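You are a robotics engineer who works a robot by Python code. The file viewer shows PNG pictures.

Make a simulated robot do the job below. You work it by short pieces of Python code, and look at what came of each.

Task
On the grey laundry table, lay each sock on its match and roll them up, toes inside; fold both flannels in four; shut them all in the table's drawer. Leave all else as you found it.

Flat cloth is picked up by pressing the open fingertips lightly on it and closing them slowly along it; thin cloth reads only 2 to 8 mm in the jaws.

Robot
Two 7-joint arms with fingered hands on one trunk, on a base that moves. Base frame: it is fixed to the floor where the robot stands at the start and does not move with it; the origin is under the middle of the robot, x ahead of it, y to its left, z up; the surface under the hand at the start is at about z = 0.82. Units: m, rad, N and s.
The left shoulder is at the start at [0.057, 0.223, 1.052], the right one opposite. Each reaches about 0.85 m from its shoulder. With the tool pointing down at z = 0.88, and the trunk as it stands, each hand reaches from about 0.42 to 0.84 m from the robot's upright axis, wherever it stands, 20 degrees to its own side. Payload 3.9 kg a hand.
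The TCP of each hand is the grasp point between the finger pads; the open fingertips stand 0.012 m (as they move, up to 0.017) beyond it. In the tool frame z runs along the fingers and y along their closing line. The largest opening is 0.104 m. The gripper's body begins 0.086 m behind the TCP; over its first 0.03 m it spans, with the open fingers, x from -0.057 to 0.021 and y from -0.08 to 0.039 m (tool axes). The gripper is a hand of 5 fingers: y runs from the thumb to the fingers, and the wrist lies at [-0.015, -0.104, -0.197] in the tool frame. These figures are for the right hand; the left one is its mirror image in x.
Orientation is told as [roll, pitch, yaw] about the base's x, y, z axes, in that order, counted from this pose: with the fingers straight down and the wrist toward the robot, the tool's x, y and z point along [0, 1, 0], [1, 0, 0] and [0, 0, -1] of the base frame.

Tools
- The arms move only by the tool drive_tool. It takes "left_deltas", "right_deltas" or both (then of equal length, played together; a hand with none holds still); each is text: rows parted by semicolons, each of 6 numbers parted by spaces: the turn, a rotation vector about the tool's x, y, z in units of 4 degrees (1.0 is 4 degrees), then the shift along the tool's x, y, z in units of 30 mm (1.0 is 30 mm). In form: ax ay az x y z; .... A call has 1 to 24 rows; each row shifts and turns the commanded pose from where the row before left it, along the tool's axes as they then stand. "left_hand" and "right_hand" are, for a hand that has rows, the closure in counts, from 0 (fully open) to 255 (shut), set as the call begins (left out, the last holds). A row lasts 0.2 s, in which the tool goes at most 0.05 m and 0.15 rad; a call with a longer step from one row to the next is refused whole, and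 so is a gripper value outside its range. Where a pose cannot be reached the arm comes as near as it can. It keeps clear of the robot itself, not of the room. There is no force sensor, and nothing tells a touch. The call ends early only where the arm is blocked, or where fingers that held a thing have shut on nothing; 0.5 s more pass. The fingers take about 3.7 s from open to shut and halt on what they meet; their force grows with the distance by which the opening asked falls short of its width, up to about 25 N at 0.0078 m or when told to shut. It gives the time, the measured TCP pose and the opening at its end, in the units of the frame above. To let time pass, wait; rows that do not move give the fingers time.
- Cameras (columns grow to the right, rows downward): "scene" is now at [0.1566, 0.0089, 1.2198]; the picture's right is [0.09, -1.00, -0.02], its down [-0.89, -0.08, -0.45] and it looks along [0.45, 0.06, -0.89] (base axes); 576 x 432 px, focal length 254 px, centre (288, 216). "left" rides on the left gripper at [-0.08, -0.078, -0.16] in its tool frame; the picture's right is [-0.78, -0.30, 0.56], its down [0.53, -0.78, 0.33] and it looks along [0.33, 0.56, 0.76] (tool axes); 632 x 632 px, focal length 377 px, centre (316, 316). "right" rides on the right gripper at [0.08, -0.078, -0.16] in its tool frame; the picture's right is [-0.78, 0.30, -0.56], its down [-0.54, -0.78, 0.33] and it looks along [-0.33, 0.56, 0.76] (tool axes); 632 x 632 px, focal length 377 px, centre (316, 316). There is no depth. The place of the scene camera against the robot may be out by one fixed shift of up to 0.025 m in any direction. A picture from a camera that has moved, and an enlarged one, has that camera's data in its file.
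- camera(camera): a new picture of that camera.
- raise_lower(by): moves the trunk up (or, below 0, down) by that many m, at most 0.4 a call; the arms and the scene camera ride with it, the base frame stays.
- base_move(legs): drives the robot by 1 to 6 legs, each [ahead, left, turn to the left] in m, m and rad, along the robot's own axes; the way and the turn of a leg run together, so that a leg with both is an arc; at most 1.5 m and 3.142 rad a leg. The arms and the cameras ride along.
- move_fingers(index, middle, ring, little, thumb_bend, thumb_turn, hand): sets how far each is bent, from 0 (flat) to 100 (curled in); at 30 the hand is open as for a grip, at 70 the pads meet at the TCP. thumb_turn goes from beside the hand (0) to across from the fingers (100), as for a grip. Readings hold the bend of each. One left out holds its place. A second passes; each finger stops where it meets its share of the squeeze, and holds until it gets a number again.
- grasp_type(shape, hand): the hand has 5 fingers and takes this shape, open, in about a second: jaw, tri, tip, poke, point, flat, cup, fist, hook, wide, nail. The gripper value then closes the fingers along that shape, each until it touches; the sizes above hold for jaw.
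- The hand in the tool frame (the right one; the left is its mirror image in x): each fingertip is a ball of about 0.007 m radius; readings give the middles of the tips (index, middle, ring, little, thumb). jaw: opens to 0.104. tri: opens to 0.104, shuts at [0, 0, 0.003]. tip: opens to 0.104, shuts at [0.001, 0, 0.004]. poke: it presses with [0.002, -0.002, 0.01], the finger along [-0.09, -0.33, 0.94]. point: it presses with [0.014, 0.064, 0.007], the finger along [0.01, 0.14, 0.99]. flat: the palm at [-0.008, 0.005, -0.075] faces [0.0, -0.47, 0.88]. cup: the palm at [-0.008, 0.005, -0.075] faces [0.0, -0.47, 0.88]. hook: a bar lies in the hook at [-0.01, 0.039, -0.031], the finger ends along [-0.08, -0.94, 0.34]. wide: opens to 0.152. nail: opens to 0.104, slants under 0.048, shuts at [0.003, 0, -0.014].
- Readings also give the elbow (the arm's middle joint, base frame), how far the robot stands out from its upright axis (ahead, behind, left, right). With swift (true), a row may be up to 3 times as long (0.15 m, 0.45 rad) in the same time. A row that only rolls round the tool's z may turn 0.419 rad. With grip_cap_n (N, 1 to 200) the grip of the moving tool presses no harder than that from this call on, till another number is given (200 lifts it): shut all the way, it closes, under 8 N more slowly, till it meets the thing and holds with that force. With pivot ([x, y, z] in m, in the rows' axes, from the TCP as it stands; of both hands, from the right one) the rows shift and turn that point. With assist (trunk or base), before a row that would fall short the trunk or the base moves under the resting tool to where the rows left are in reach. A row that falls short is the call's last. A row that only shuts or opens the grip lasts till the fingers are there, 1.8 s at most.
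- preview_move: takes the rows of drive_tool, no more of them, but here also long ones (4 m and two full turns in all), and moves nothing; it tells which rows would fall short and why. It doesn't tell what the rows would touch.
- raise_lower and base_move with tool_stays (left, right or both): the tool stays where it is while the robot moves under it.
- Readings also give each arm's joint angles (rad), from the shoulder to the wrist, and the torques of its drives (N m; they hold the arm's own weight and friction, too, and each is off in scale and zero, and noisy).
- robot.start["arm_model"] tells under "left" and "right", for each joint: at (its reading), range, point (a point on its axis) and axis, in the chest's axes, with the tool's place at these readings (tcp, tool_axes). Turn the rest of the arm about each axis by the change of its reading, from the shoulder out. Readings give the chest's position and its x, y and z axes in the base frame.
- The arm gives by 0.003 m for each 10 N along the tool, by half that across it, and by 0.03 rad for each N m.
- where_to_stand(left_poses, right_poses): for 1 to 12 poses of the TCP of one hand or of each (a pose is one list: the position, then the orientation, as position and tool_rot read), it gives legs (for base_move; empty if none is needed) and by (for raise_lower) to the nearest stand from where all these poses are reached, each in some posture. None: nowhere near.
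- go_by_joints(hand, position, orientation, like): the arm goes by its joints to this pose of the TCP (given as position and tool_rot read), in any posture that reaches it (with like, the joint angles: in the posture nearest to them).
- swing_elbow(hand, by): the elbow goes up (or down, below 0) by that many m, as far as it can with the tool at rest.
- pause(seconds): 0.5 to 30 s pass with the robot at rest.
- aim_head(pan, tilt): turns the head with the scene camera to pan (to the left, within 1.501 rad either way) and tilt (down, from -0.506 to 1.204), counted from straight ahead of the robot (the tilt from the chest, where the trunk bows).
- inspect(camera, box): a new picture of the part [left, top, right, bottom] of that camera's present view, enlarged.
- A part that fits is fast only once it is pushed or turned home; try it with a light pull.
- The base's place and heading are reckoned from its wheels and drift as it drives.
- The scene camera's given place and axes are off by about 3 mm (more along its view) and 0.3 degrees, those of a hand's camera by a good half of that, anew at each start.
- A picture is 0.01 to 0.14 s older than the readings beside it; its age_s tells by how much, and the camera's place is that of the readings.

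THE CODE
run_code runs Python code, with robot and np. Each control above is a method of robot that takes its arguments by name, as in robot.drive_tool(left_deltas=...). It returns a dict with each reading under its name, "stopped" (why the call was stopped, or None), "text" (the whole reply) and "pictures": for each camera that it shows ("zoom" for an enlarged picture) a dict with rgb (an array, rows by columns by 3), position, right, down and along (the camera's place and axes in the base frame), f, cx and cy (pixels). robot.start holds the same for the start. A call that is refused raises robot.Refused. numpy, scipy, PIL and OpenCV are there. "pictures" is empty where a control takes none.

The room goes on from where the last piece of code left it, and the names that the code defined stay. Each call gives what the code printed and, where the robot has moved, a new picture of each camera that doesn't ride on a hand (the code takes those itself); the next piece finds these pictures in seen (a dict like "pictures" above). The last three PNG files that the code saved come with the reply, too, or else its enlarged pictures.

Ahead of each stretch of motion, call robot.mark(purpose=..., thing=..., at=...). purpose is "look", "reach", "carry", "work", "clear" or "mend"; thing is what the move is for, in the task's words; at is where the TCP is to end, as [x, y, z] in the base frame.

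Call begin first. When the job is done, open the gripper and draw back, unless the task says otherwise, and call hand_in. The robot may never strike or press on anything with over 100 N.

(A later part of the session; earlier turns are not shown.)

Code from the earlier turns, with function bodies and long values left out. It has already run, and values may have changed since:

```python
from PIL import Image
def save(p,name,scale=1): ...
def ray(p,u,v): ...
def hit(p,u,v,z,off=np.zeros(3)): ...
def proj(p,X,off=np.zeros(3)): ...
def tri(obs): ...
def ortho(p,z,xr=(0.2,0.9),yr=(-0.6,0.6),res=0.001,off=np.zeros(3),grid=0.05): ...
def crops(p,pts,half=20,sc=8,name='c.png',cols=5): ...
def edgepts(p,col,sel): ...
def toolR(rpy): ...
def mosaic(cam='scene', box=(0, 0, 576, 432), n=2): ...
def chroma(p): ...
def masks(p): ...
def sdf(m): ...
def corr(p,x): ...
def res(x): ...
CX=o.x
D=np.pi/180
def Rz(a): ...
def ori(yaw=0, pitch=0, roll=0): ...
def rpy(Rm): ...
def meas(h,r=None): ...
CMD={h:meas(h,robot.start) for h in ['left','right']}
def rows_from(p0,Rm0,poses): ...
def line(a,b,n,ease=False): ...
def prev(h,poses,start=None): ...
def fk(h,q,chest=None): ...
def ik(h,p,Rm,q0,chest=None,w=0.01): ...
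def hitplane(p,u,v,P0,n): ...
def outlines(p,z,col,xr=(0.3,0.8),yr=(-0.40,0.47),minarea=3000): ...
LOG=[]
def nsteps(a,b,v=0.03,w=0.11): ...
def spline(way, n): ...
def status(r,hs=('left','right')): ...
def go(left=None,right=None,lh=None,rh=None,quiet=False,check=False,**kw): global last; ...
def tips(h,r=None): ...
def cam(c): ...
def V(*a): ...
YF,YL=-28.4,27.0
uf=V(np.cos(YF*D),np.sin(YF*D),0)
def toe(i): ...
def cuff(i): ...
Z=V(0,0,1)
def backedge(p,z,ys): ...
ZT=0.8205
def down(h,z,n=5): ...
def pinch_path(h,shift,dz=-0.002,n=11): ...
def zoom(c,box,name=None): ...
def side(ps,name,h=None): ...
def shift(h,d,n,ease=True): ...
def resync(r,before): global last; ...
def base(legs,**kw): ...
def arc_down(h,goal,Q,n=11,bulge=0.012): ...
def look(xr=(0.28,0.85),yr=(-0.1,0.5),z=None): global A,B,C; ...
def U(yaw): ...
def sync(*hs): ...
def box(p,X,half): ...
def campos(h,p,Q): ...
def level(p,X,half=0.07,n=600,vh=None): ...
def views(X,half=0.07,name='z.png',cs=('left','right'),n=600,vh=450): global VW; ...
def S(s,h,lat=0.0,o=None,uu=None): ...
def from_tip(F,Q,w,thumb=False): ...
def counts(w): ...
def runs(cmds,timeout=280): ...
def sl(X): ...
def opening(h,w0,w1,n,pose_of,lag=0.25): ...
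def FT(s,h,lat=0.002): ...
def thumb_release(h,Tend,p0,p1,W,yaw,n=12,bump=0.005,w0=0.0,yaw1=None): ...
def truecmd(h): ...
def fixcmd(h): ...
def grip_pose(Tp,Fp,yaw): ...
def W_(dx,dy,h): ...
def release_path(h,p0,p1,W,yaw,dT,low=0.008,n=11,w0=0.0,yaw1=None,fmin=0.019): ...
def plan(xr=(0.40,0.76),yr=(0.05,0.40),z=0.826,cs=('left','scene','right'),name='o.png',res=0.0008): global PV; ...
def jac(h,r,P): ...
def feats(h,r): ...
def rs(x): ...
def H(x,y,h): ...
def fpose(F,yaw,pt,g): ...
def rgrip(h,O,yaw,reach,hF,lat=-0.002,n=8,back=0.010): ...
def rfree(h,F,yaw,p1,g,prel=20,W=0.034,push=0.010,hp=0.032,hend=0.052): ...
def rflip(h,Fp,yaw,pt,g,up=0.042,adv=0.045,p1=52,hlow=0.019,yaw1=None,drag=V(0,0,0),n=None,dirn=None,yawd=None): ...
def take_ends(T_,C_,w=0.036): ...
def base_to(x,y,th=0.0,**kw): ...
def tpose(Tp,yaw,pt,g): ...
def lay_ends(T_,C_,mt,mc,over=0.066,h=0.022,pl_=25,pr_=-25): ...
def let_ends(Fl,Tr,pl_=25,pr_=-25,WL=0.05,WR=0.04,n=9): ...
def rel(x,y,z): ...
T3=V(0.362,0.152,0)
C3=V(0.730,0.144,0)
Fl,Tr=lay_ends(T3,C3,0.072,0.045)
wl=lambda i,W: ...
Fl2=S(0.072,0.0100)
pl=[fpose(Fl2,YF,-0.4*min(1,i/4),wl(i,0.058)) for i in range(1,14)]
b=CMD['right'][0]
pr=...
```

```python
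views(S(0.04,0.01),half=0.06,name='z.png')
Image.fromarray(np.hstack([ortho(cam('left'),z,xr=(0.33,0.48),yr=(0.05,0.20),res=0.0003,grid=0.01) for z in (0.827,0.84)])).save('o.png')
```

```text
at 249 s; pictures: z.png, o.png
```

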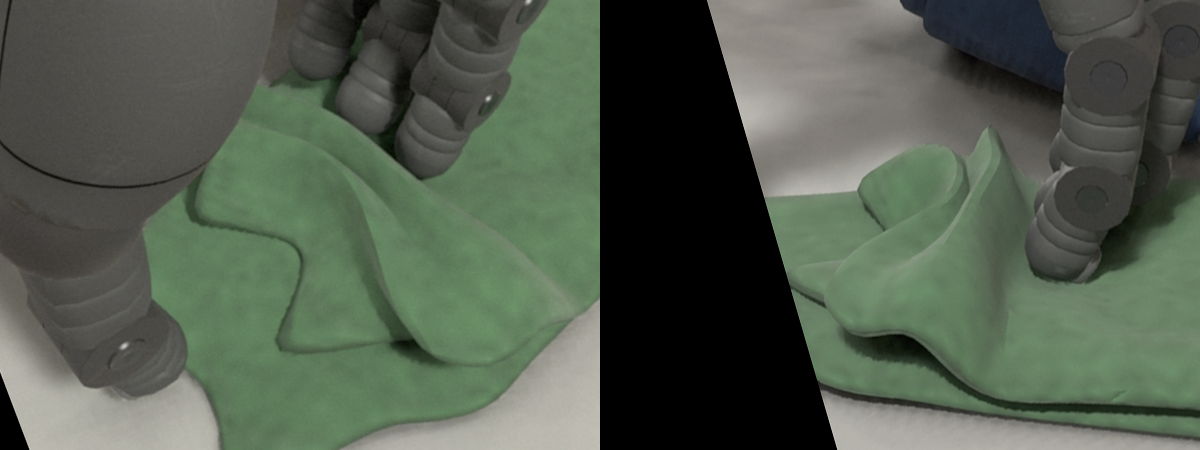

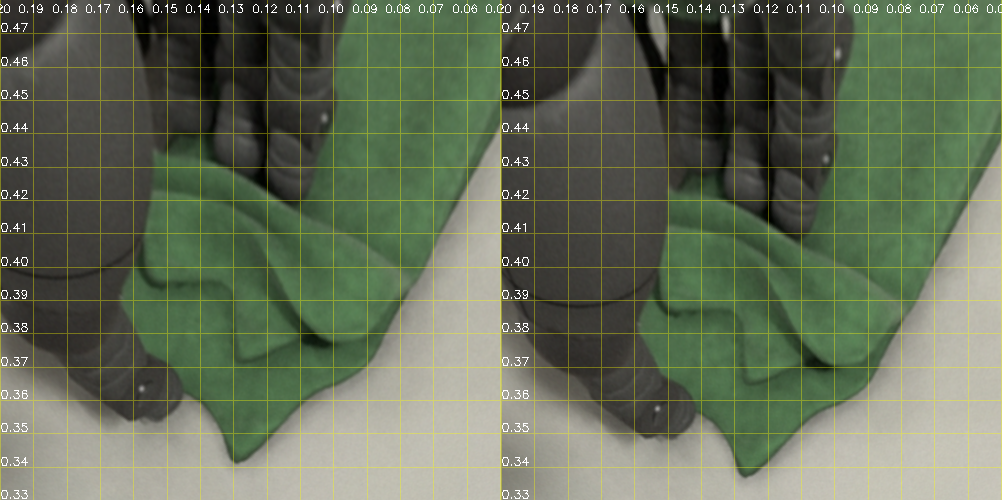

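```python
robot.mark(purpose='work',thing='green sock',at=[0.39,0.125,0.834])
w0=0.030; F1=S(0.088,0.0092,-0.010)
e=fpose(F1,YF,-1.2,w0)
a=CMD['left'][0]
way=[CMD['left'],(a+Z*0.016+uf*0.004,ori(YF,0)),(e[0]+Z*0.018-uf*0.004,ori(YF,0)),e]
go(spline(way,8),None,counts(w0))
print([sl(x) for x in tips('left')])
views(S(0.04,0.01),half=0.06,name='z0.png')
W=0.072
go([fpose(F1,YF,-1.2+0.4*i/9,w0+wl(i,W-w0)) for i in range(1,10)],None,counts(W))
print([sl(x) for x in tips('left')])
views(S(0.04,0.01),half=0.06,name='z.png')
```

```text
left pos [0.416  0.1116 0.8346] err mm [ 0.8 -0.2  1.4] rot err deg 0.17 rpy [  0.2  -1.2 -28.4] w 0.0293 bend [59.0, 59.0, 59.0, 58.0, 59.0, 100.0] q [1.881, 0.627, -1.812, 2.285, 0.897, -1.154, 1.344] tq [12.64, -0.93, 4.58, -1.32, -0.39, 0.15, 0.01]
[array([ 0.09 , -0.015,  0.011]), array([0.089, 0.001, 0.01 ]), array([0.089, 0.018, 0.014]), array([0.092, 0.033, 0.026]), array([ 0.043, -0.01 ,  0.012])]
left pos [0.3986 0.1215 0.8341] err mm [ 1.8 -0.3  1. ] rot err deg 0.53 rpy [  0.1  -1.3 -28.4] w 0.0304 bend [59.0, 57.0, 61.0, 61.0, 60.0, 100.0] q [1.878, 0.665, -1.812, 2.356, 0.874, -1.18, 1.37] tq [12.56, -1.3, 4.02, -0.86, -0.03, 0.09, 0.01]
[array([ 0.067, -0.016,  0.01 ]), array([0.071, 0.001, 0.01 ]), array([0.065, 0.019, 0.013]), array([0.068, 0.033, 0.026]), array([ 0.028, -0.009,  0.011])]
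at 253 s; pictures: scene, z0.png, z.png
```

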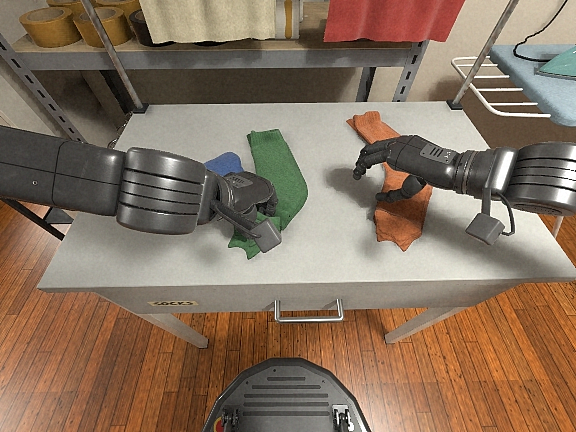

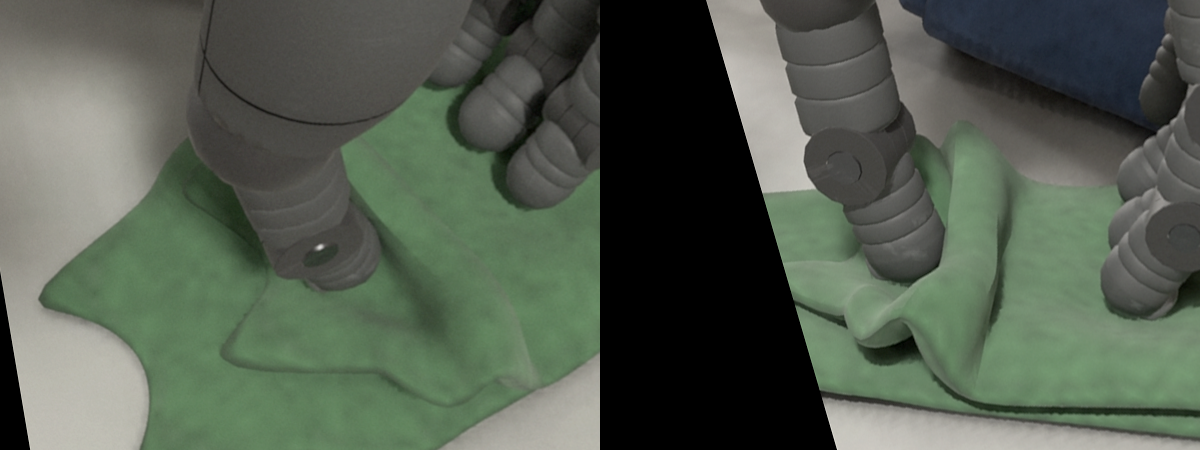

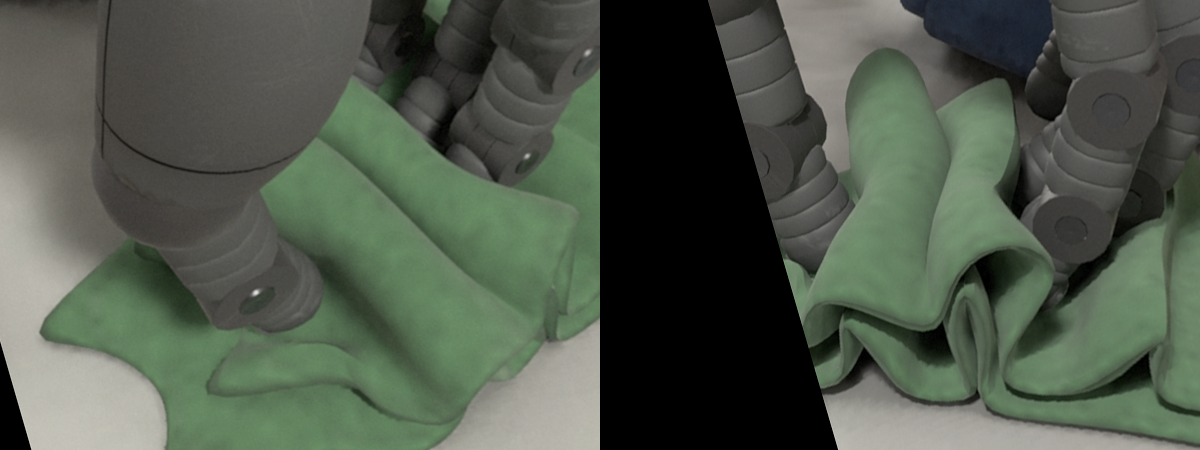

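```python
print(LOG[-1]['text'][:1500]); print(counts(W), LOG[-2]['time_s'], LOG[-1]['time_s'])
side([cam('left'),cam('right')],'lr.png')
plan(xr=(0.30,0.80),yr=(-0.05,0.30),z=0.826,cs=('left','scene'),res=0.0007)
r=robot.camera(camera='left'); print({k:r[k] for k in r if k.startswith('left')})
```

```text
time_s: 253.2
left_position: [0.3986, 0.1215, 0.8341]
left_tool_rot: [0.002, -0.023, -0.496]
left_width: 0.0304
left_shape: jaw
left_bend: [59.0, 57.0, 61.0, 61.0, 60.0, 100.0]
left_fingertips: [[-0.0066, 0.0207, 0.004], [0.0105, 0.024, 0.0041], [0.0281, 0.0184, 0.0011], [0.0426, 0.0211, -0.012], [0.0, -0.0191, 0.002]]
left_joint angles: [1.878, 0.665, -1.812, 2.356, 0.874, -1.18, 1.37]
left_joint torques: [12.56, -1.3, 4.02, -0.86, -0.03, 0.09, 0.01]
left_elbow: [0.318, 0.484, 1.087]
right_position: [0.4656, -0.0787, 0.8699]
right_tool_rot: [0.002, -0.476, 0.873]
right_width: 0.0413
right_shape: jaw
right_bend: [55.0, 55.0, 55.0, 55.0, 53.0, 100.0]
right_fingertips: [[0.0055, 0.0265, 0.0039], [-0.0113, 0.0269, 0.004], [-0.0282, 0.0263, 0.0003], [-0.042, 0.0302, -0.0124], [0.0, -0.0278, 0.0019]]
right_joint angles: [2.213, 1.213, -2.325, 2.225, -2.286, 0.141, -2.443]
right_joint torques: [12.72, -4.11, 4.46, -0.49, -0.11, -0.71, 0.15]
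right_elbow: [0.181, -0.452, 1.1]
left joints allow a turn about the tool's z of: [4.014, -1.745]
trunk travel left (down, up): [-0.176, 0.215]
robot x, y, heading: [-0.0051, 0.0692, 0.007]
stands out: [0.52, 0.42, 0.48, 0.6]
chest position: [0.0165, 0.0701, 1.0589]
chest axes: [[0.9863, 0.0117, -0.1647], [-0.0117, 0.9999, 0.0009], [0.1647, 0.001, 0.9863]]
head pan, tilt: [-0.002, 0.798]
78 250.9 253.2
{}
at 253 s; pictures: lr.png, o.png
```

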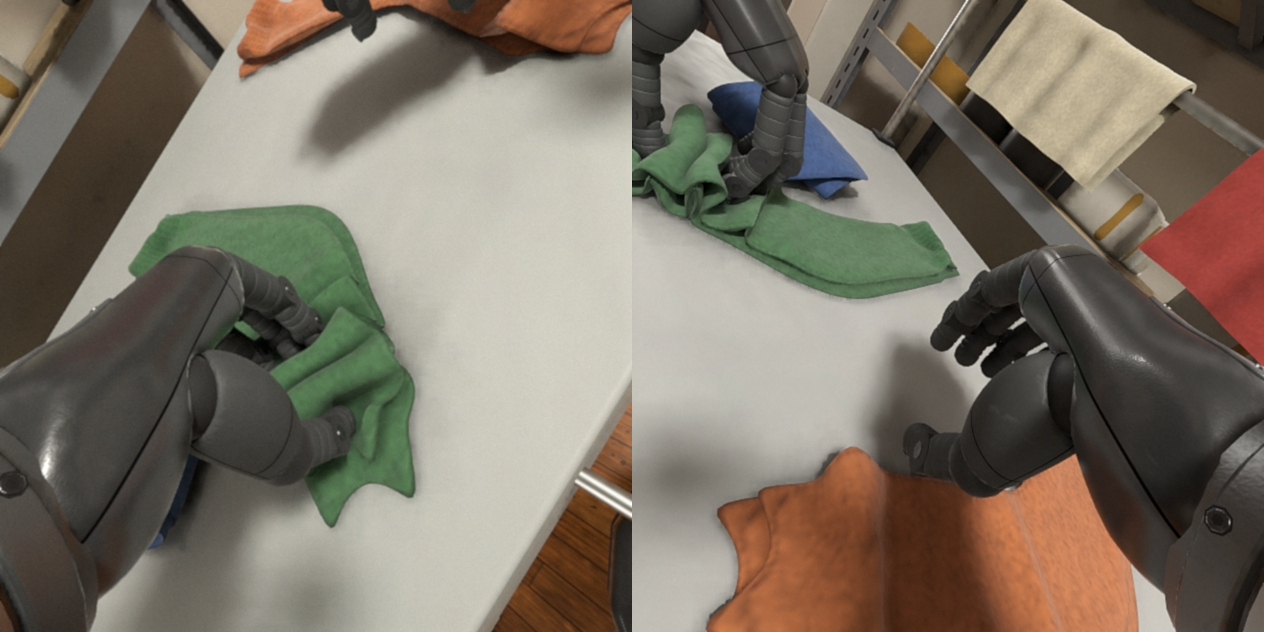

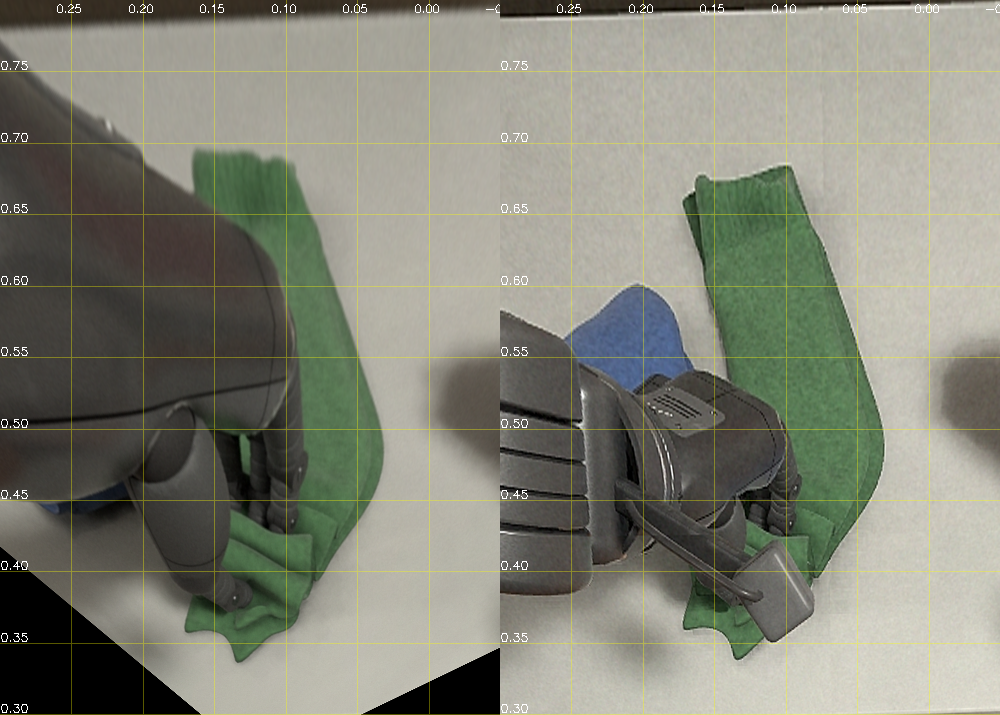

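```python
robot.mark(purpose='mend',thing='green socks',at=[0.385,0.128,0.885])
a=CMD['left'][0]
go(spline([CMD['left'],(a+Z*0.022,ori(YF,-1)),(a+Z*0.052-uf*0.012,ori(YF,-1))],6),None,counts(0.05))
views(S(0.05,0.012),half=0.08,name='z.png')
side([cam('left'),cam('right')],'lr.png')
plan(xr=(0.30,0.72),yr=(0.0,0.25),z=0.826,cs=('left','scene'),res=0.0005)
```

```text
left pos [0.3876 0.1275 0.8847] err mm [ 1.4 -0.  -0.4] rot err deg 0.28 rpy [  0.2  -1.2 -28.3] w 0.0493 bend [51.0, 51.0, 50.0, 50.0, 52.0, 100.0] q [2.007, 0.698, -1.735, 2.398, 1.068, -1.211, 1.333] tq [14.02, -0.8, 5.72, -1.71, -0.65, 0.27, 0.03]
at 256 s; pictures: scene, z.png, lr.png, o.png
```

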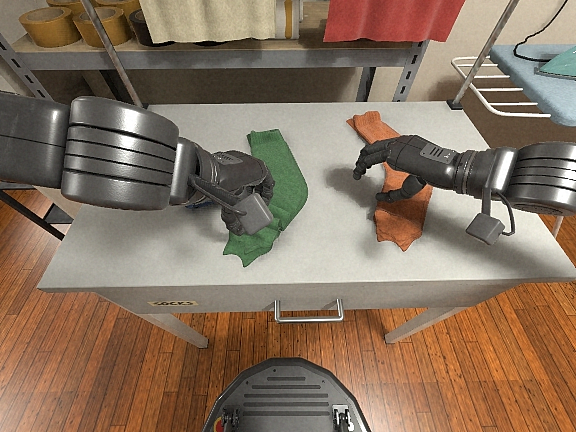

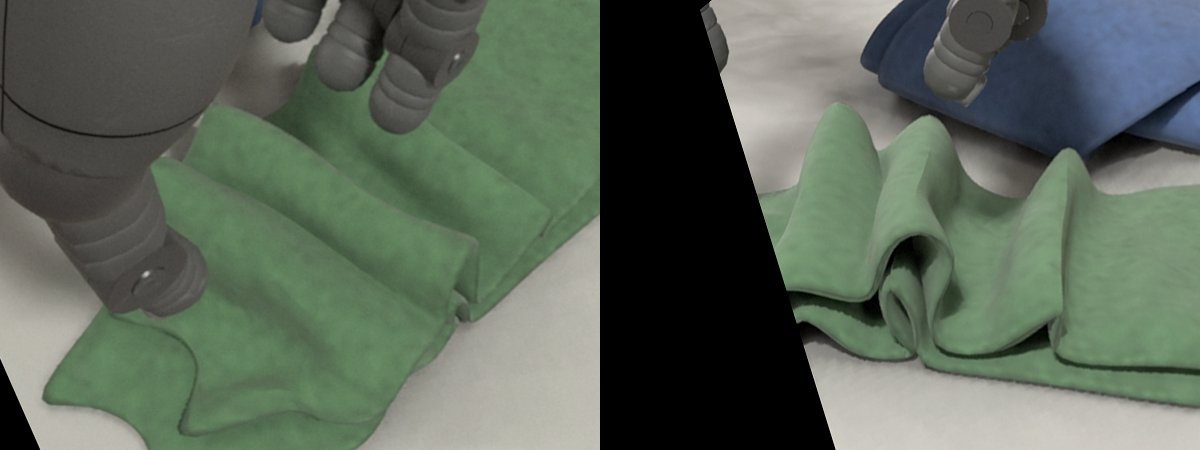

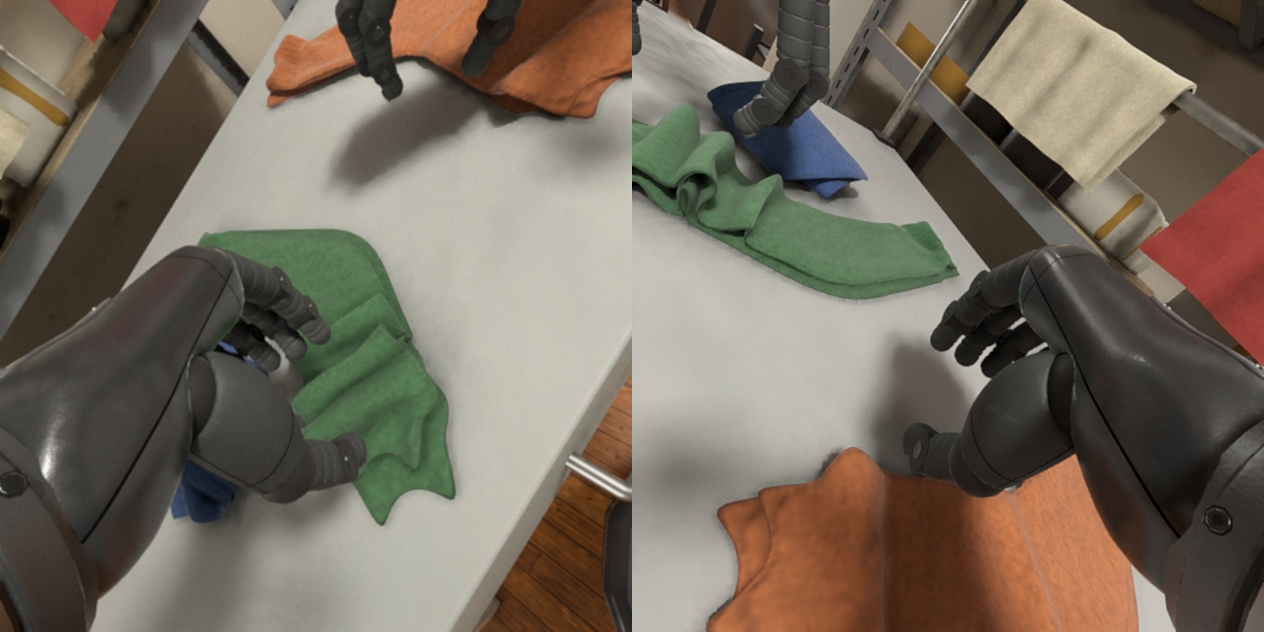

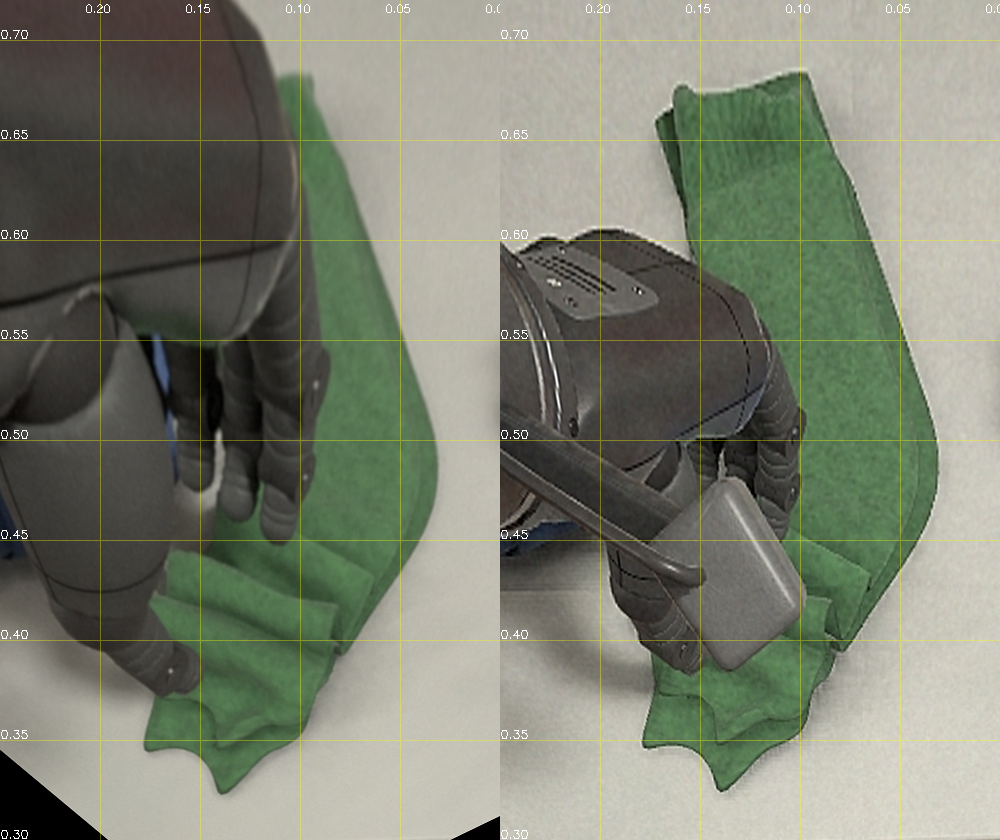

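```python
def reach(h,pose,bshift=V(0,0,0),via=None):
    P=[(p-bshift,Q) for p,Q in ([pose] if via is None else via+[pose])]
    path=[];a=CMD[h]
    for b in P: path+=line(a,b,3); a=b
    t=robot.preview_move(**{h+'_deltas':rows_from(*CMD[h],path[:24])})['text']
    return t.split('\n')[0][:200]
for bx in (-0.10,-0.13,-0.16,-0.19):
    for by in (0.0,):
        bs=V(bx+0.005,by,0)
        print(bx,[ (pt,reach('left',(V(0.283,0.165,0.826),ori(-28,pt)),bs)[:60]) for pt in (-25,-35,-45)])
        print('   flip',[ (pt,reach('left',(V(0.37,0.115,0.855),ori(-28,pt)),bs)[:60]) for pt in (36,45,52)])
```

```text
-0.1 [(-25, 'left hand would fall short: row 2, 3 (row 2: joint 4 at its '), (-35, 'left hand would fall short: row 1, 2, 3 (row 1: joint 4 at i'), (-45, 'left hand would fall short: row 1, 2, 3 (row 1: joint 4 at i')]
   flip [(36, 'every row is in reach'), (45, 'every row is in reach'), (52, 'every row is in reach')]
-0.13 [(-25, 'left hand would fall short: row 2, 3 (row 2: joint 4 at its '), (-35, 'left hand would fall short: row 2, 3 (row 2: joint 4 at its '), (-45, 'left hand would fall short: row 1, 2, 3 (row 1: joint 4 at i')]
   flip [(36, 'every row is in reach'), (45, 'every row is in reach'), (52, 'every row is in reach')]
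-0.16 [(-25, 'every row is in reach'), (-35, 'every row is in reach'), (-45, 'left hand would fall short: row 2, 3 (row 2: joint 4 at its ')]
   flip [(36, 'every row is in reach'), (45, 'every row is in reach'), (52, 'every row is in reach')]
-0.19 [(-25, 'every row is in reach'), (-35, 'every row is in reach'), (-45, 'every row is in reach')]
   flip [(36, 'every row is in reach'), (45, 'every row is in reach'), (52, 'every row is in reach')]
at 256 s; pictures: scene
```

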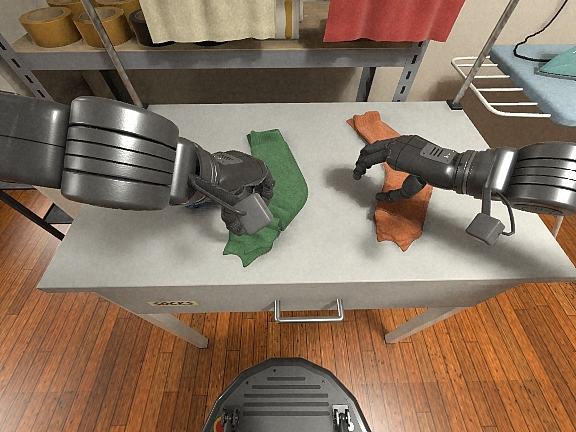

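```python
robot.mark(purpose='mend',thing='green socks',at=[0.3876,0.1275,0.885])
old={h:meas(h) for h in CMD}
r=robot.base_move(legs=[[-0.165,0.0,0.0]],tool_stays='both'); last=r
print(r['robot x, y, heading'],r['stopped'])
sync(); 
for h in CMD: print(h,meas(h)[0],old[h][0],truecmd(h))
status(last)
plan(xr=(0.26,0.72),yr=(0.0,0.25),z=0.826,cs=('left','scene'),res=0.0005)
```

```text
[-0.1681, 0.0698, 0.012] None
left [0.3888 0.1303 0.8844] [0.3876 0.1275 0.8847] [-0.00023555  0.00019706  0.00043601]
right [ 0.4682 -0.0763  0.8698] [ 0.4657 -0.0785  0.87  ] [-8.99146877e-05  9.77955795e-04  7.96677179e-05]
left pos [0.3888 0.1303 0.8844] err mm [0. 0. 0.] rot err deg 0.0 rpy [  0.2  -1.1 -28.2] w 0.0493 bend [51.0, 51.0, 50.0, 50.0, 52.0, 100.0] q [1.951, 0.597, -1.751, 1.81, 1.237, -0.984, 0.855] tq [17.91, -0.6, 7.22, -1.77, -0.63, 0.53, 0.12]
right pos [ 0.4682 -0.0763  0.8698] err mm [0. 0. 0.] rot err deg 0.0 rpy [  0.1 -27.3  50.2] w 0.0413 bend [55.0, 55.0, 55.0, 55.0, 53.0, 100.0] q [2.25, 0.67, -2.576, 1.576, -2.204, -0.321, -2.187] tq [20.72, -1.92, 4.61, -4.13, 0.38, -0.5, 0.12]
at 260 s; pictures: scene, o.png
```

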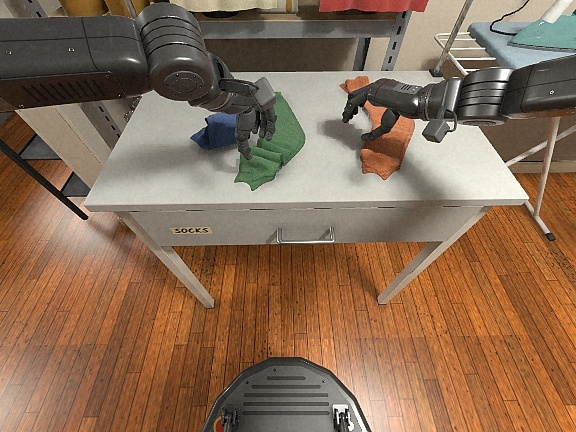

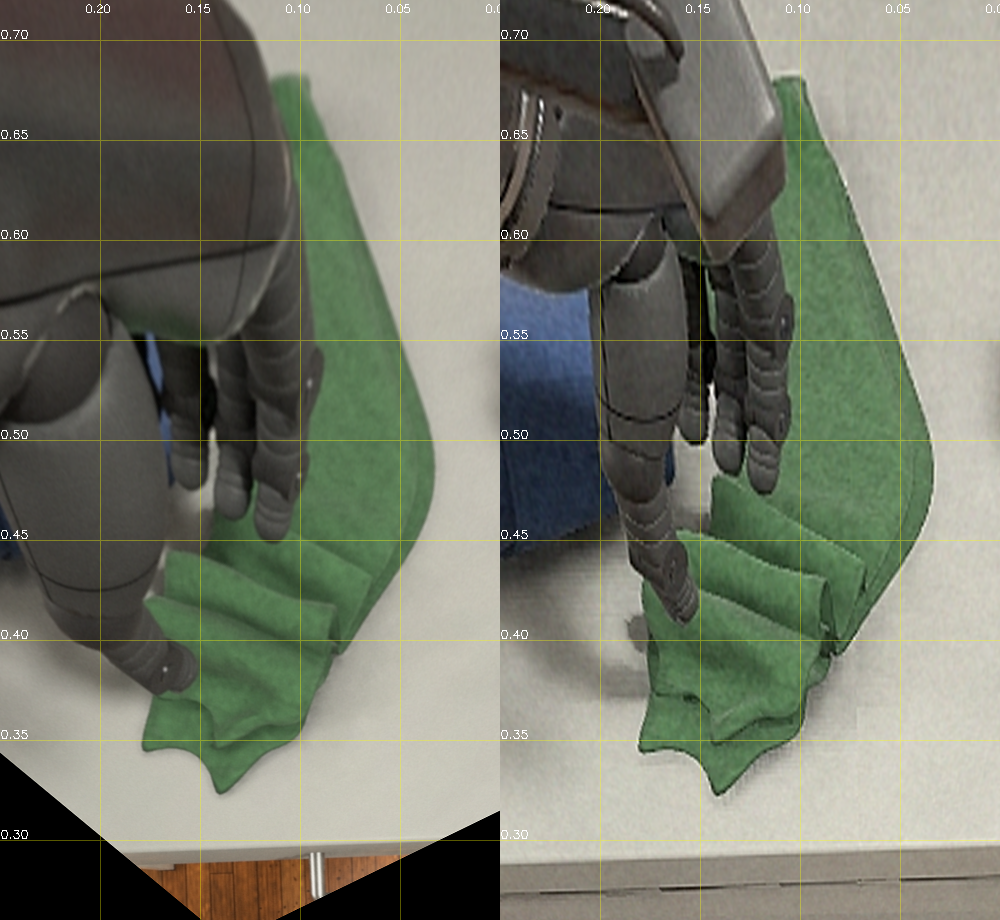

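```python
DR0={'scene':corr(mosaic(),CX),'left':cam('left')}
Nt=V(0.365,0.147,0)
Fp=S(0.024,0.0103,-0.006,Nt,U(-28))
eL=fpose(Fp,-28,7,0.0493)
Tp=V(0.478,0.068,ZT+0.0090)
for yw_,pt_ in ((50,-27),(40,-27),(35,-22)):
    eR=tpose(Tp,yw_,pt_,0.041); print(yw_,pt_,eR[0],reach('right',eR))
print(eL[0],reach('left',eL))
save(DR0['scene'],'s.png')
```

```text
50 -27 [0.49287456 0.08572681 0.84465776] every row is in reach
40 -27 [0.49572681 0.08287456 0.84465776] every row is in reach
35 -22 [0.4979658  0.0819802  0.84258323] every row is in reach
[0.35606734 0.14495416 0.83862735] every row is in reach
at 260 s; pictures: scene, s.png
```

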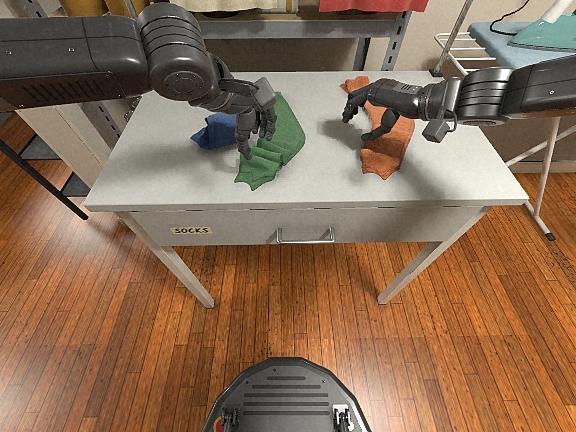

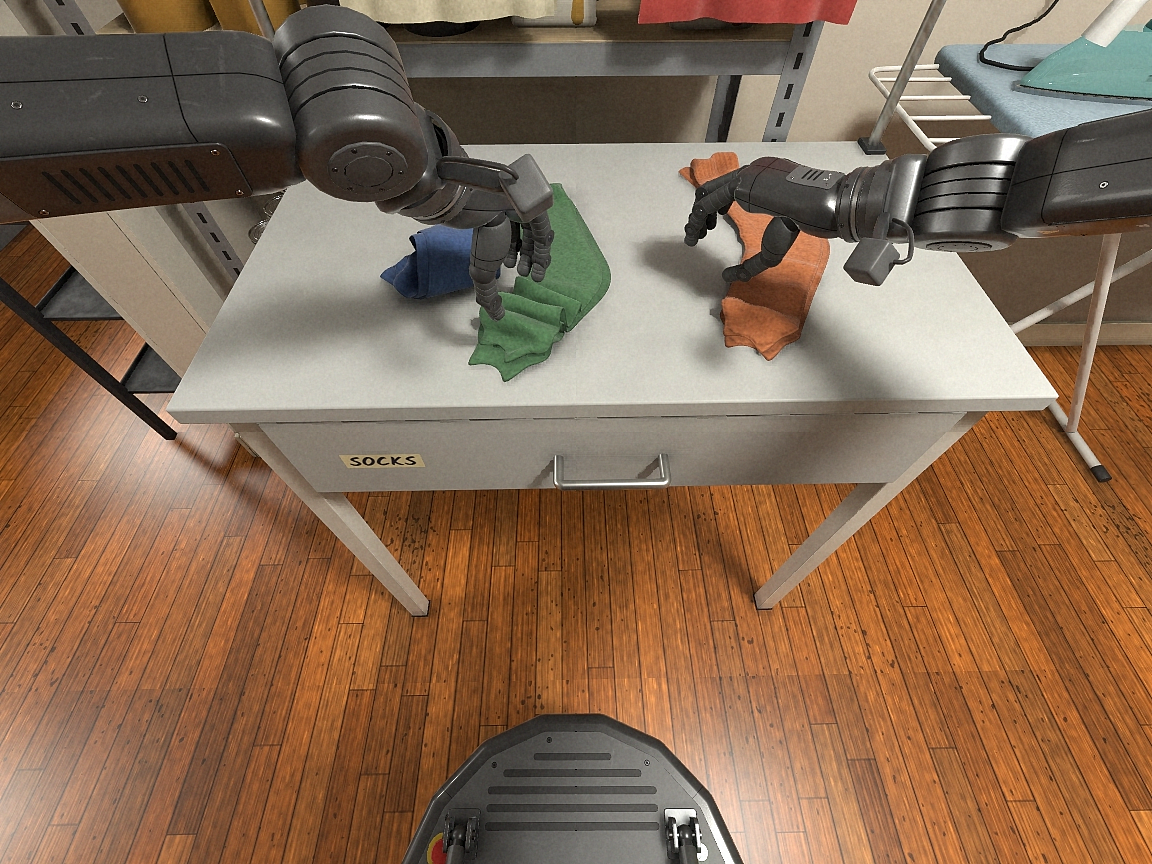

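```python
robot.mark(purpose='mend',thing='green socks',at=[0.356,0.145,0.839])
eR=tpose(Tp,46,-23,0.041)
pr=spline([CMD['right'],(V(eR[0][0]-0.003,eR[0][1]-0.02,0.872),eR[1]),eR],11)
pl=spline([CMD['left'],(eL[0]+Z*0.028+V(0.002,0,0),eL[1]),eL],11)
go(pl,pr,check=True)
print(tips('left').round(4),tips('right').round(4))
side([cam('left'),cam('right')],'lr.png')
```

```text
left pos [0.3566 0.1444 0.8391] err mm [ 0.5 -0.6  0.5] rot err deg 0.35 rpy [ -0.3   6.9 -28.2] w 0.0493 bend [51.0, 51.0, 50.0, 50.0, 52.0, 100.0] q [1.899, 0.607, -1.784, 1.841, 1.281, -1.037, 0.841] tq [16.68, -1.24, 6.98, -1.64, -0.41, 0.49, 0.09]
right pos [0.4955 0.0859 0.8453] err mm [0.7 0.5 2.3] rot err deg 0.14 rpy [ -0.1 -22.9  46. ] w 0.0404 bend [55.0, 55.0, 55.0, 55.0, 55.0, 100.0] q [1.986, 0.377, -2.182, 1.426, -2.211, 0.117, -2.115] tq [21.51, -0.38, 3.71, -2.76, -0.06, -0.26, 0.17]
[[0.3815 0.1238 0.8312]
 [0.3896 0.139  0.8306]
 [0.3989 0.1536 0.8334]
 [0.4079 0.1648 0.8459]
 [0.3274 0.1599 0.8399]] [[0.5096 0.1084 0.852 ]
 [0.5219 0.097  0.8521]
 [0.5327 0.0838 0.8553]
 [0.5416 0.0733 0.8686]
 [0.4788 0.0689 0.8322]]
at 263 s; pictures: scene, lr.png
```

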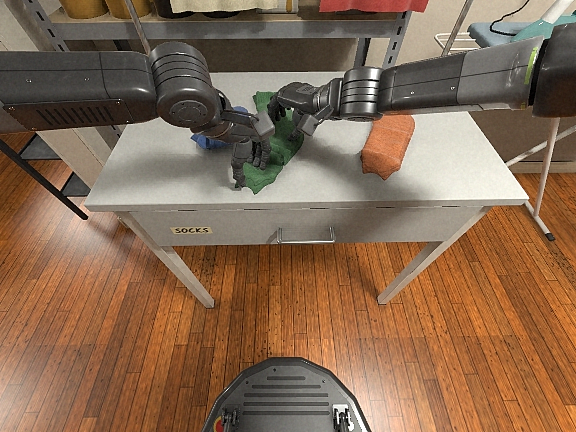

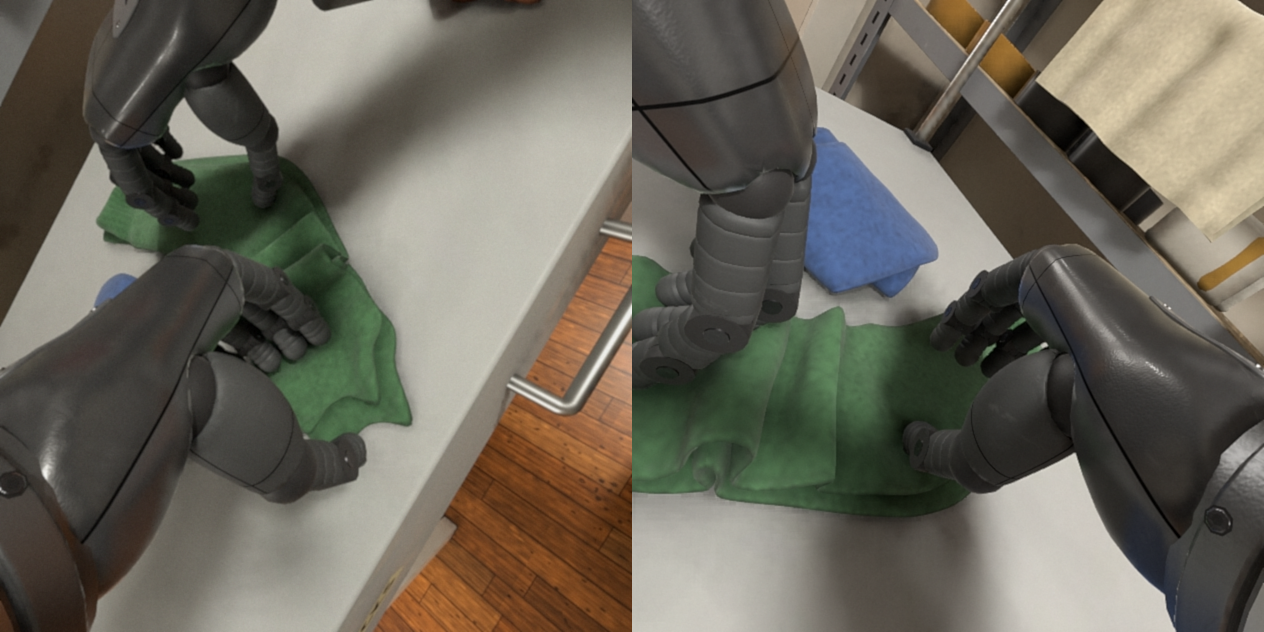

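```python
robot.mark(purpose='mend',thing='green socks',at=[0.29,0.147,0.839])
go(shift('left',V(-0.066,0.002,0),13),shift('right',V(-0.019,-0.029,0.0006),13),check=True)
print(tips('left').round(4),tips('right').round(4))
side([cam('left'),cam('right')],'lr.png')
plan(xr=(0.24,0.72),yr=(-0.03,0.22),z=0.826,cs=('left','scene','right'),res=0.0006)
```

```text
left pos [0.2908 0.1468 0.8394] err mm [ 0.7 -0.2  0.8] rot err deg 0.37 rpy [ -0.3   6.8 -28.2] w 0.0499 bend [51.0, 51.0, 50.0, 50.0, 50.0, 100.0] q [1.927, 0.681, -1.796, 2.098, 1.192, -1.096, 1.035] tq [15.23, -1.22, 6.42, -1.77, -0.33, 0.42, 0.04]
right pos [0.4761 0.0582 0.8461] err mm [0.3 1.8 2.5] rot err deg 0.11 rpy [  0.  -23.   45.9] w 0.0409 bend [55.0, 55.0, 55.0, 55.0, 54.0, 100.0] q [1.977, 0.499, -2.135, 1.548, -2.272, 0.161, -2.131] tq [20.81, 0.49, 3.82, -2.55, -0.13, -0.09, 0.03]
[[0.3157 0.1262 0.8315]
 [0.3238 0.1414 0.8309]
 [0.3331 0.156  0.8337]
 [0.3421 0.1672 0.8462]
 [0.2616 0.1623 0.8401]] [[0.4902 0.0806 0.8529]
 [0.5025 0.0692 0.8529]
 [0.5133 0.056  0.8561]
 [0.5222 0.0455 0.8693]
 [0.4593 0.0408 0.8319]]
at 267 s; pictures: scene, lr.png, o.png
```

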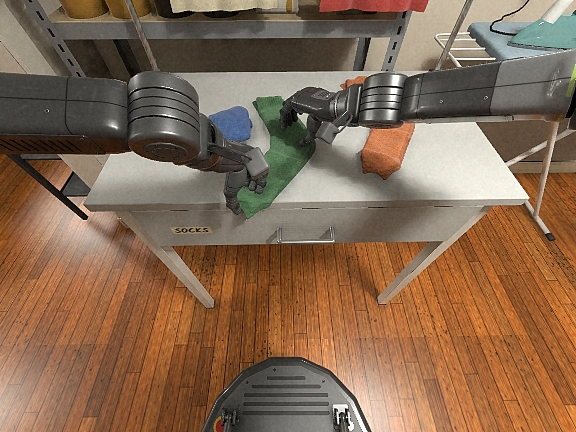

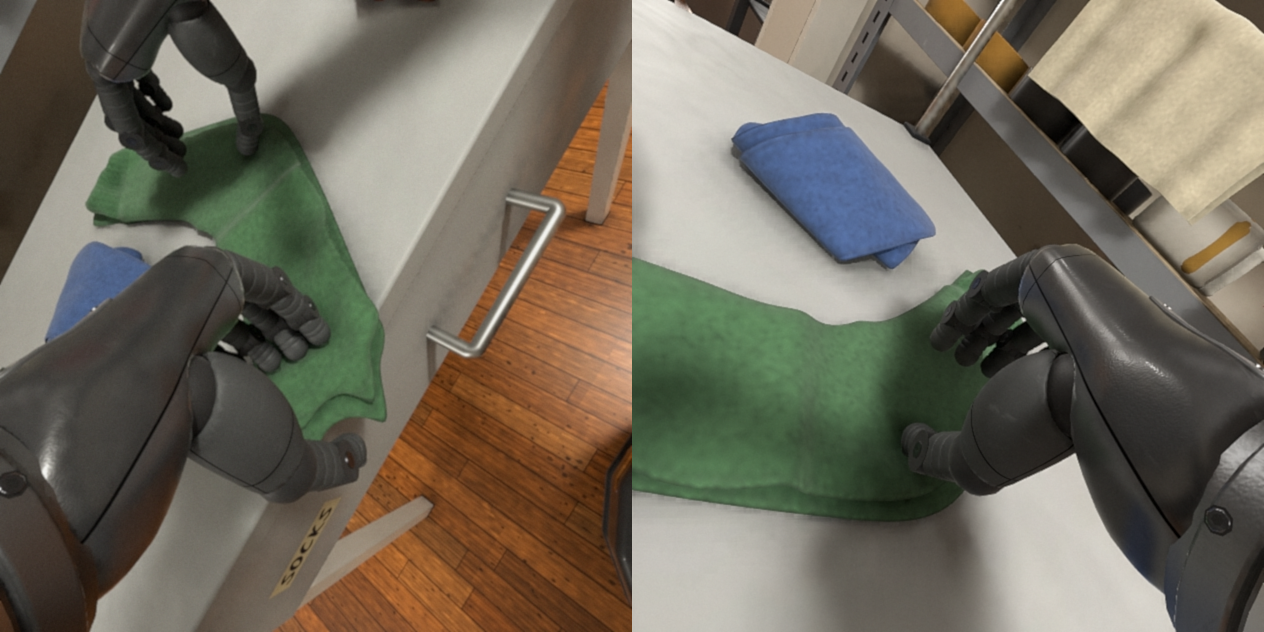

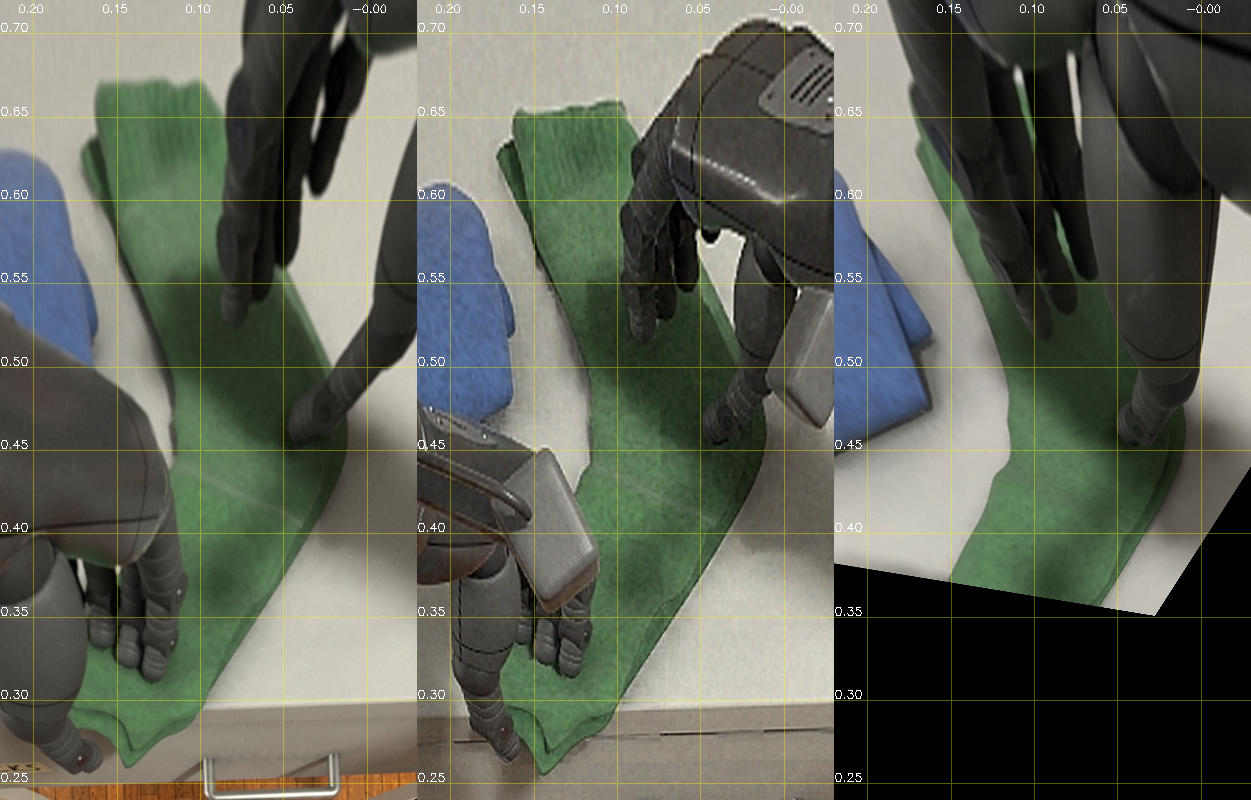

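```python
for i,r in enumerate(LOG[:60]):
    if r['time_s']>105:
        T=tips('left',r)
        print(i,r['time_s'],'L',r['left_position'],(np.array(r['left_tool_rot'])/D).round(0)[1:],r['left_width'],'F',T[:2].mean(0).round(3),'T',T[4].round(3),r['robot x, y, heading'])
```

```text
34 105.2 L [0.5358, 0.2118, 0.8418] [-18. -22.] 0.0 F [0.542 0.212 0.84 ] T [0.524 0.216 0.833] [-0.0012, 0.1929, 0.004]
35 110.2 L [0.5233, 0.2082, 0.8559] [54. -0.] 0.0 F [0.522 0.211 0.85 ] T [0.512 0.208 0.865] [-0.0012, 0.1929, 0.004]
36 116.8 L [0.5369, 0.2082, 0.872] [-0. -0.] 0.0374 F [0.562 0.211 0.868] T [0.511 0.208 0.869] [-0.0012, 0.1929, 0.004]
37 118.7 L [0.5623, 0.219, 0.8401] [5. 0.] 0.0374 F [0.587 0.222 0.834] T [0.536 0.219 0.84 ] [-0.0012, 0.1929, 0.004]
38 120.8 L [0.548, 0.2192, 0.8416] [5. 0.] 0.0 F [0.552 0.22  0.837] T [0.537 0.22  0.84 ] [-0.0012, 0.1929, 0.004]
39 124.1 L [0.465, 0.2238, 0.8507] [ 32. -15.] 0.0 F [0.465 0.224 0.844] T [0.455 0.224 0.853] [-0.0012, 0.1929, 0.004]
40 126.1 L [0.4318, 0.2313, 0.9245] [  8. -18.] 0.0 F [0.434 0.231 0.919] T [0.422 0.232 0.922] [-0.0012, 0.1929, 0.004]
41 129.4 L [0.457, 0.2242, 0.852] [ 36. -18.] 0.0 F [0.457 0.224 0.846] T [0.447 0.225 0.855] [-0.0012, 0.1929, 0.004]
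42 132.5 L [0.4604, 0.2194, 0.8689] [ -5. -18.] 0.0306 F [0.484 0.215 0.867] T [0.438 0.226 0.864] [-0.0012, 0.1929, 0.004]
43 134.5 L [0.4187, 0.2281, 0.8376] [-13. -17.] 0.0323 F [0.443 0.223 0.839] T [0.396 0.236 0.829] [-0.0012, 0.1929, 0.004]
44 136.6 L [0.4303, 0.2248, 0.8402] [-12. -17.] 0.0 F [0.437 0.226 0.837] T [0.42  0.227 0.834] [-0.0012, 0.1929, 0.004]
45 140.7 L [0.4822, 0.2086, 0.8487] [ 52. -17.] 0.0 F [0.482 0.212 0.842] T [0.473 0.21  0.855] [-0.0012, 0.1929, 0.004]
46 142.1 L [0.4784, 0.21, 0.8475] [ 22. -17.] 0.0 F [0.482 0.213 0.842] T [0.467 0.212 0.848] [-0.0012, 0.1929, 0.004]
47 144.0 L [0.4997, 0.202, 0.8778] [ -4. -17.] 0.0379 F [0.526 0.197 0.876] T [0.474 0.21  0.873] [-0.0012, 0.1929, 0.004]
48 146.1 L [0.4545, 0.214, 0.8398] [-17. -18.] 0.0394 F [0.481 0.208 0.844] T [0.43  0.222 0.829] [-0.0012, 0.1929, 0.004]
49 148.6 L [0.4682, 0.21, 0.8445] [-16. -18.] 0.0 F [0.476 0.211 0.843] T [0.458 0.214 0.838] [-0.0012, 0.1929, 0.004]
50 153.0 L [0.5044, 0.2004, 0.8515] [52.  2.] 0.0 F [0.504 0.202 0.846] T [0.494 0.201 0.859] [-0.0012, 0.1929, 0.004]
51 154.1 L [0.5022, 0.2008, 0.8507] [40.  2.] 0.0 F [0.504 0.203 0.845] T [0.491 0.201 0.856] [-0.0012, 0.1929, 0.004]
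52 156.0 L [0.5361, 0.2031, 0.8857] [-4.  2.] 0.0391 F [0.562 0.206 0.883] T [0.509 0.202 0.881] [-0.0012, 0.1929, 0.004]
53 158.6 L [0.4699, 0.2066, 0.8405] [-19. -10.] 0.0389 F [0.496 0.204 0.845] T [0.446 0.211 0.829] [-0.0012, 0.1929, 0.004]
54 160.6 L [0.4842, 0.2043, 0.846] [-19. -10.] 0.0 F [0.491 0.205 0.843] T [0.473 0.206 0.838] [-0.0012, 0.1929, 0.004]
55 165.0 L [0.5177, 0.2024, 0.8516] [52. 23.] 0.0 F [0.516 0.203 0.844] T [0.508 0.198 0.859] [-0.0012, 0.1929, 0.004]
56 166.7 L [0.5171, 0.2016, 0.8513] [45. 22.] 0.0 F [0.517 0.203 0.844] T [0.507 0.197 0.857] [-0.0012, 0.1929, 0.004]
57 168.9 L [0.5478, 0.214, 0.8925] [-4. 22.] 0.0398 F [0.572 0.227 0.89 ] T [0.523 0.205 0.888] [-0.0012, 0.1929, 0.004]
58 170.9 L [0.4789, 0.1909, 0.8413] [-19.   5.] 0.043 F [0.508 0.196 0.847] T [0.453 0.189 0.829] [-0.0012, 0.1929, 0.004]
59 173.1 L [0.4954, 0.1928, 0.8475] [-19.   5.] 0.0 F [0.502 0.196 0.844] T [0.479 0.19  0.837] [-0.0012, 0.1929, 0.004]
at 267 s; pictures: none, as the robot has not moved
```

```python
robot.mark(purpose='reach',thing='green socks',at=[0.28,0.145,0.815])
g0=0.0495
p,Q=CMD['left']; F0=p+Q@V(0,g0/2+0.007,0.004); print(F0)
F1=F0+V(-0.0185,0,0)
yw=-29
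pl=[CMD['left']]*2+line(CMD['left'],fpose(F1,yw,3,g0),5,ease=True)+[fpose(F1+V(-0.002*i/9,0,0.0005*i/9),yw,3-41*(0.5*i/9+0.5*(3*(i/9)**2-2*(i/9)**3)),g0) for i in range(1,10)]
b=CMD['right']
pr=spline([b,(b[0]+V(0,-0.004,0.022),b[1]),(V(0.42,-0.02,0.880),ori(49,-26)),(V(0.365,-0.065,0.872),ori(50,-27))],12)
go(pl,pr,check=True)
print(tips('left').round(4))
views(V(0.29,0.14,0.825),half=0.07,name='z.png')
side([cam('left'),cam('right')],'lr.png')
```

```text
[0.31746155 0.1323884  0.83078781]
left pos [0.2731 0.1451 0.8148] err mm [ 0.2 -0.6 -0.1] rot err deg 0.17 rpy [  0.2 -38.1 -29.1] w 0.0501 bend [51.0, 51.0, 50.0, 50.0, 50.0, 100.0] q [1.37, 0.955, -1.829, 2.426, -0.38, -1.009, 1.628] tq [12.0, 1.7, 5.37, 2.42, -0.93, 0.11, 0.11]
right pos [ 0.3647 -0.0646  0.8726] err mm [-0.3  0.4  0.6] rot err deg 0.19 rpy [ -0.2 -27.1  50. ] w 0.0402 bend [55.0, 55.0, 55.0, 55.0, 55.0, 100.0] q [2.204, 1.012, -2.328, 2.019, -2.339, 0.052, -2.281] tq [15.67, -2.78, 4.99, -1.67, -0.08, -0.53, 0.14]
[[0.2945 0.1259 0.8316]
 [0.3031 0.1408 0.8312]
 [0.3106 0.1564 0.8342]
 [0.3112 0.172  0.845 ]
 [0.2522 0.1567 0.792 ]]
at 270 s; pictures: scene, z.png, lr.png
```

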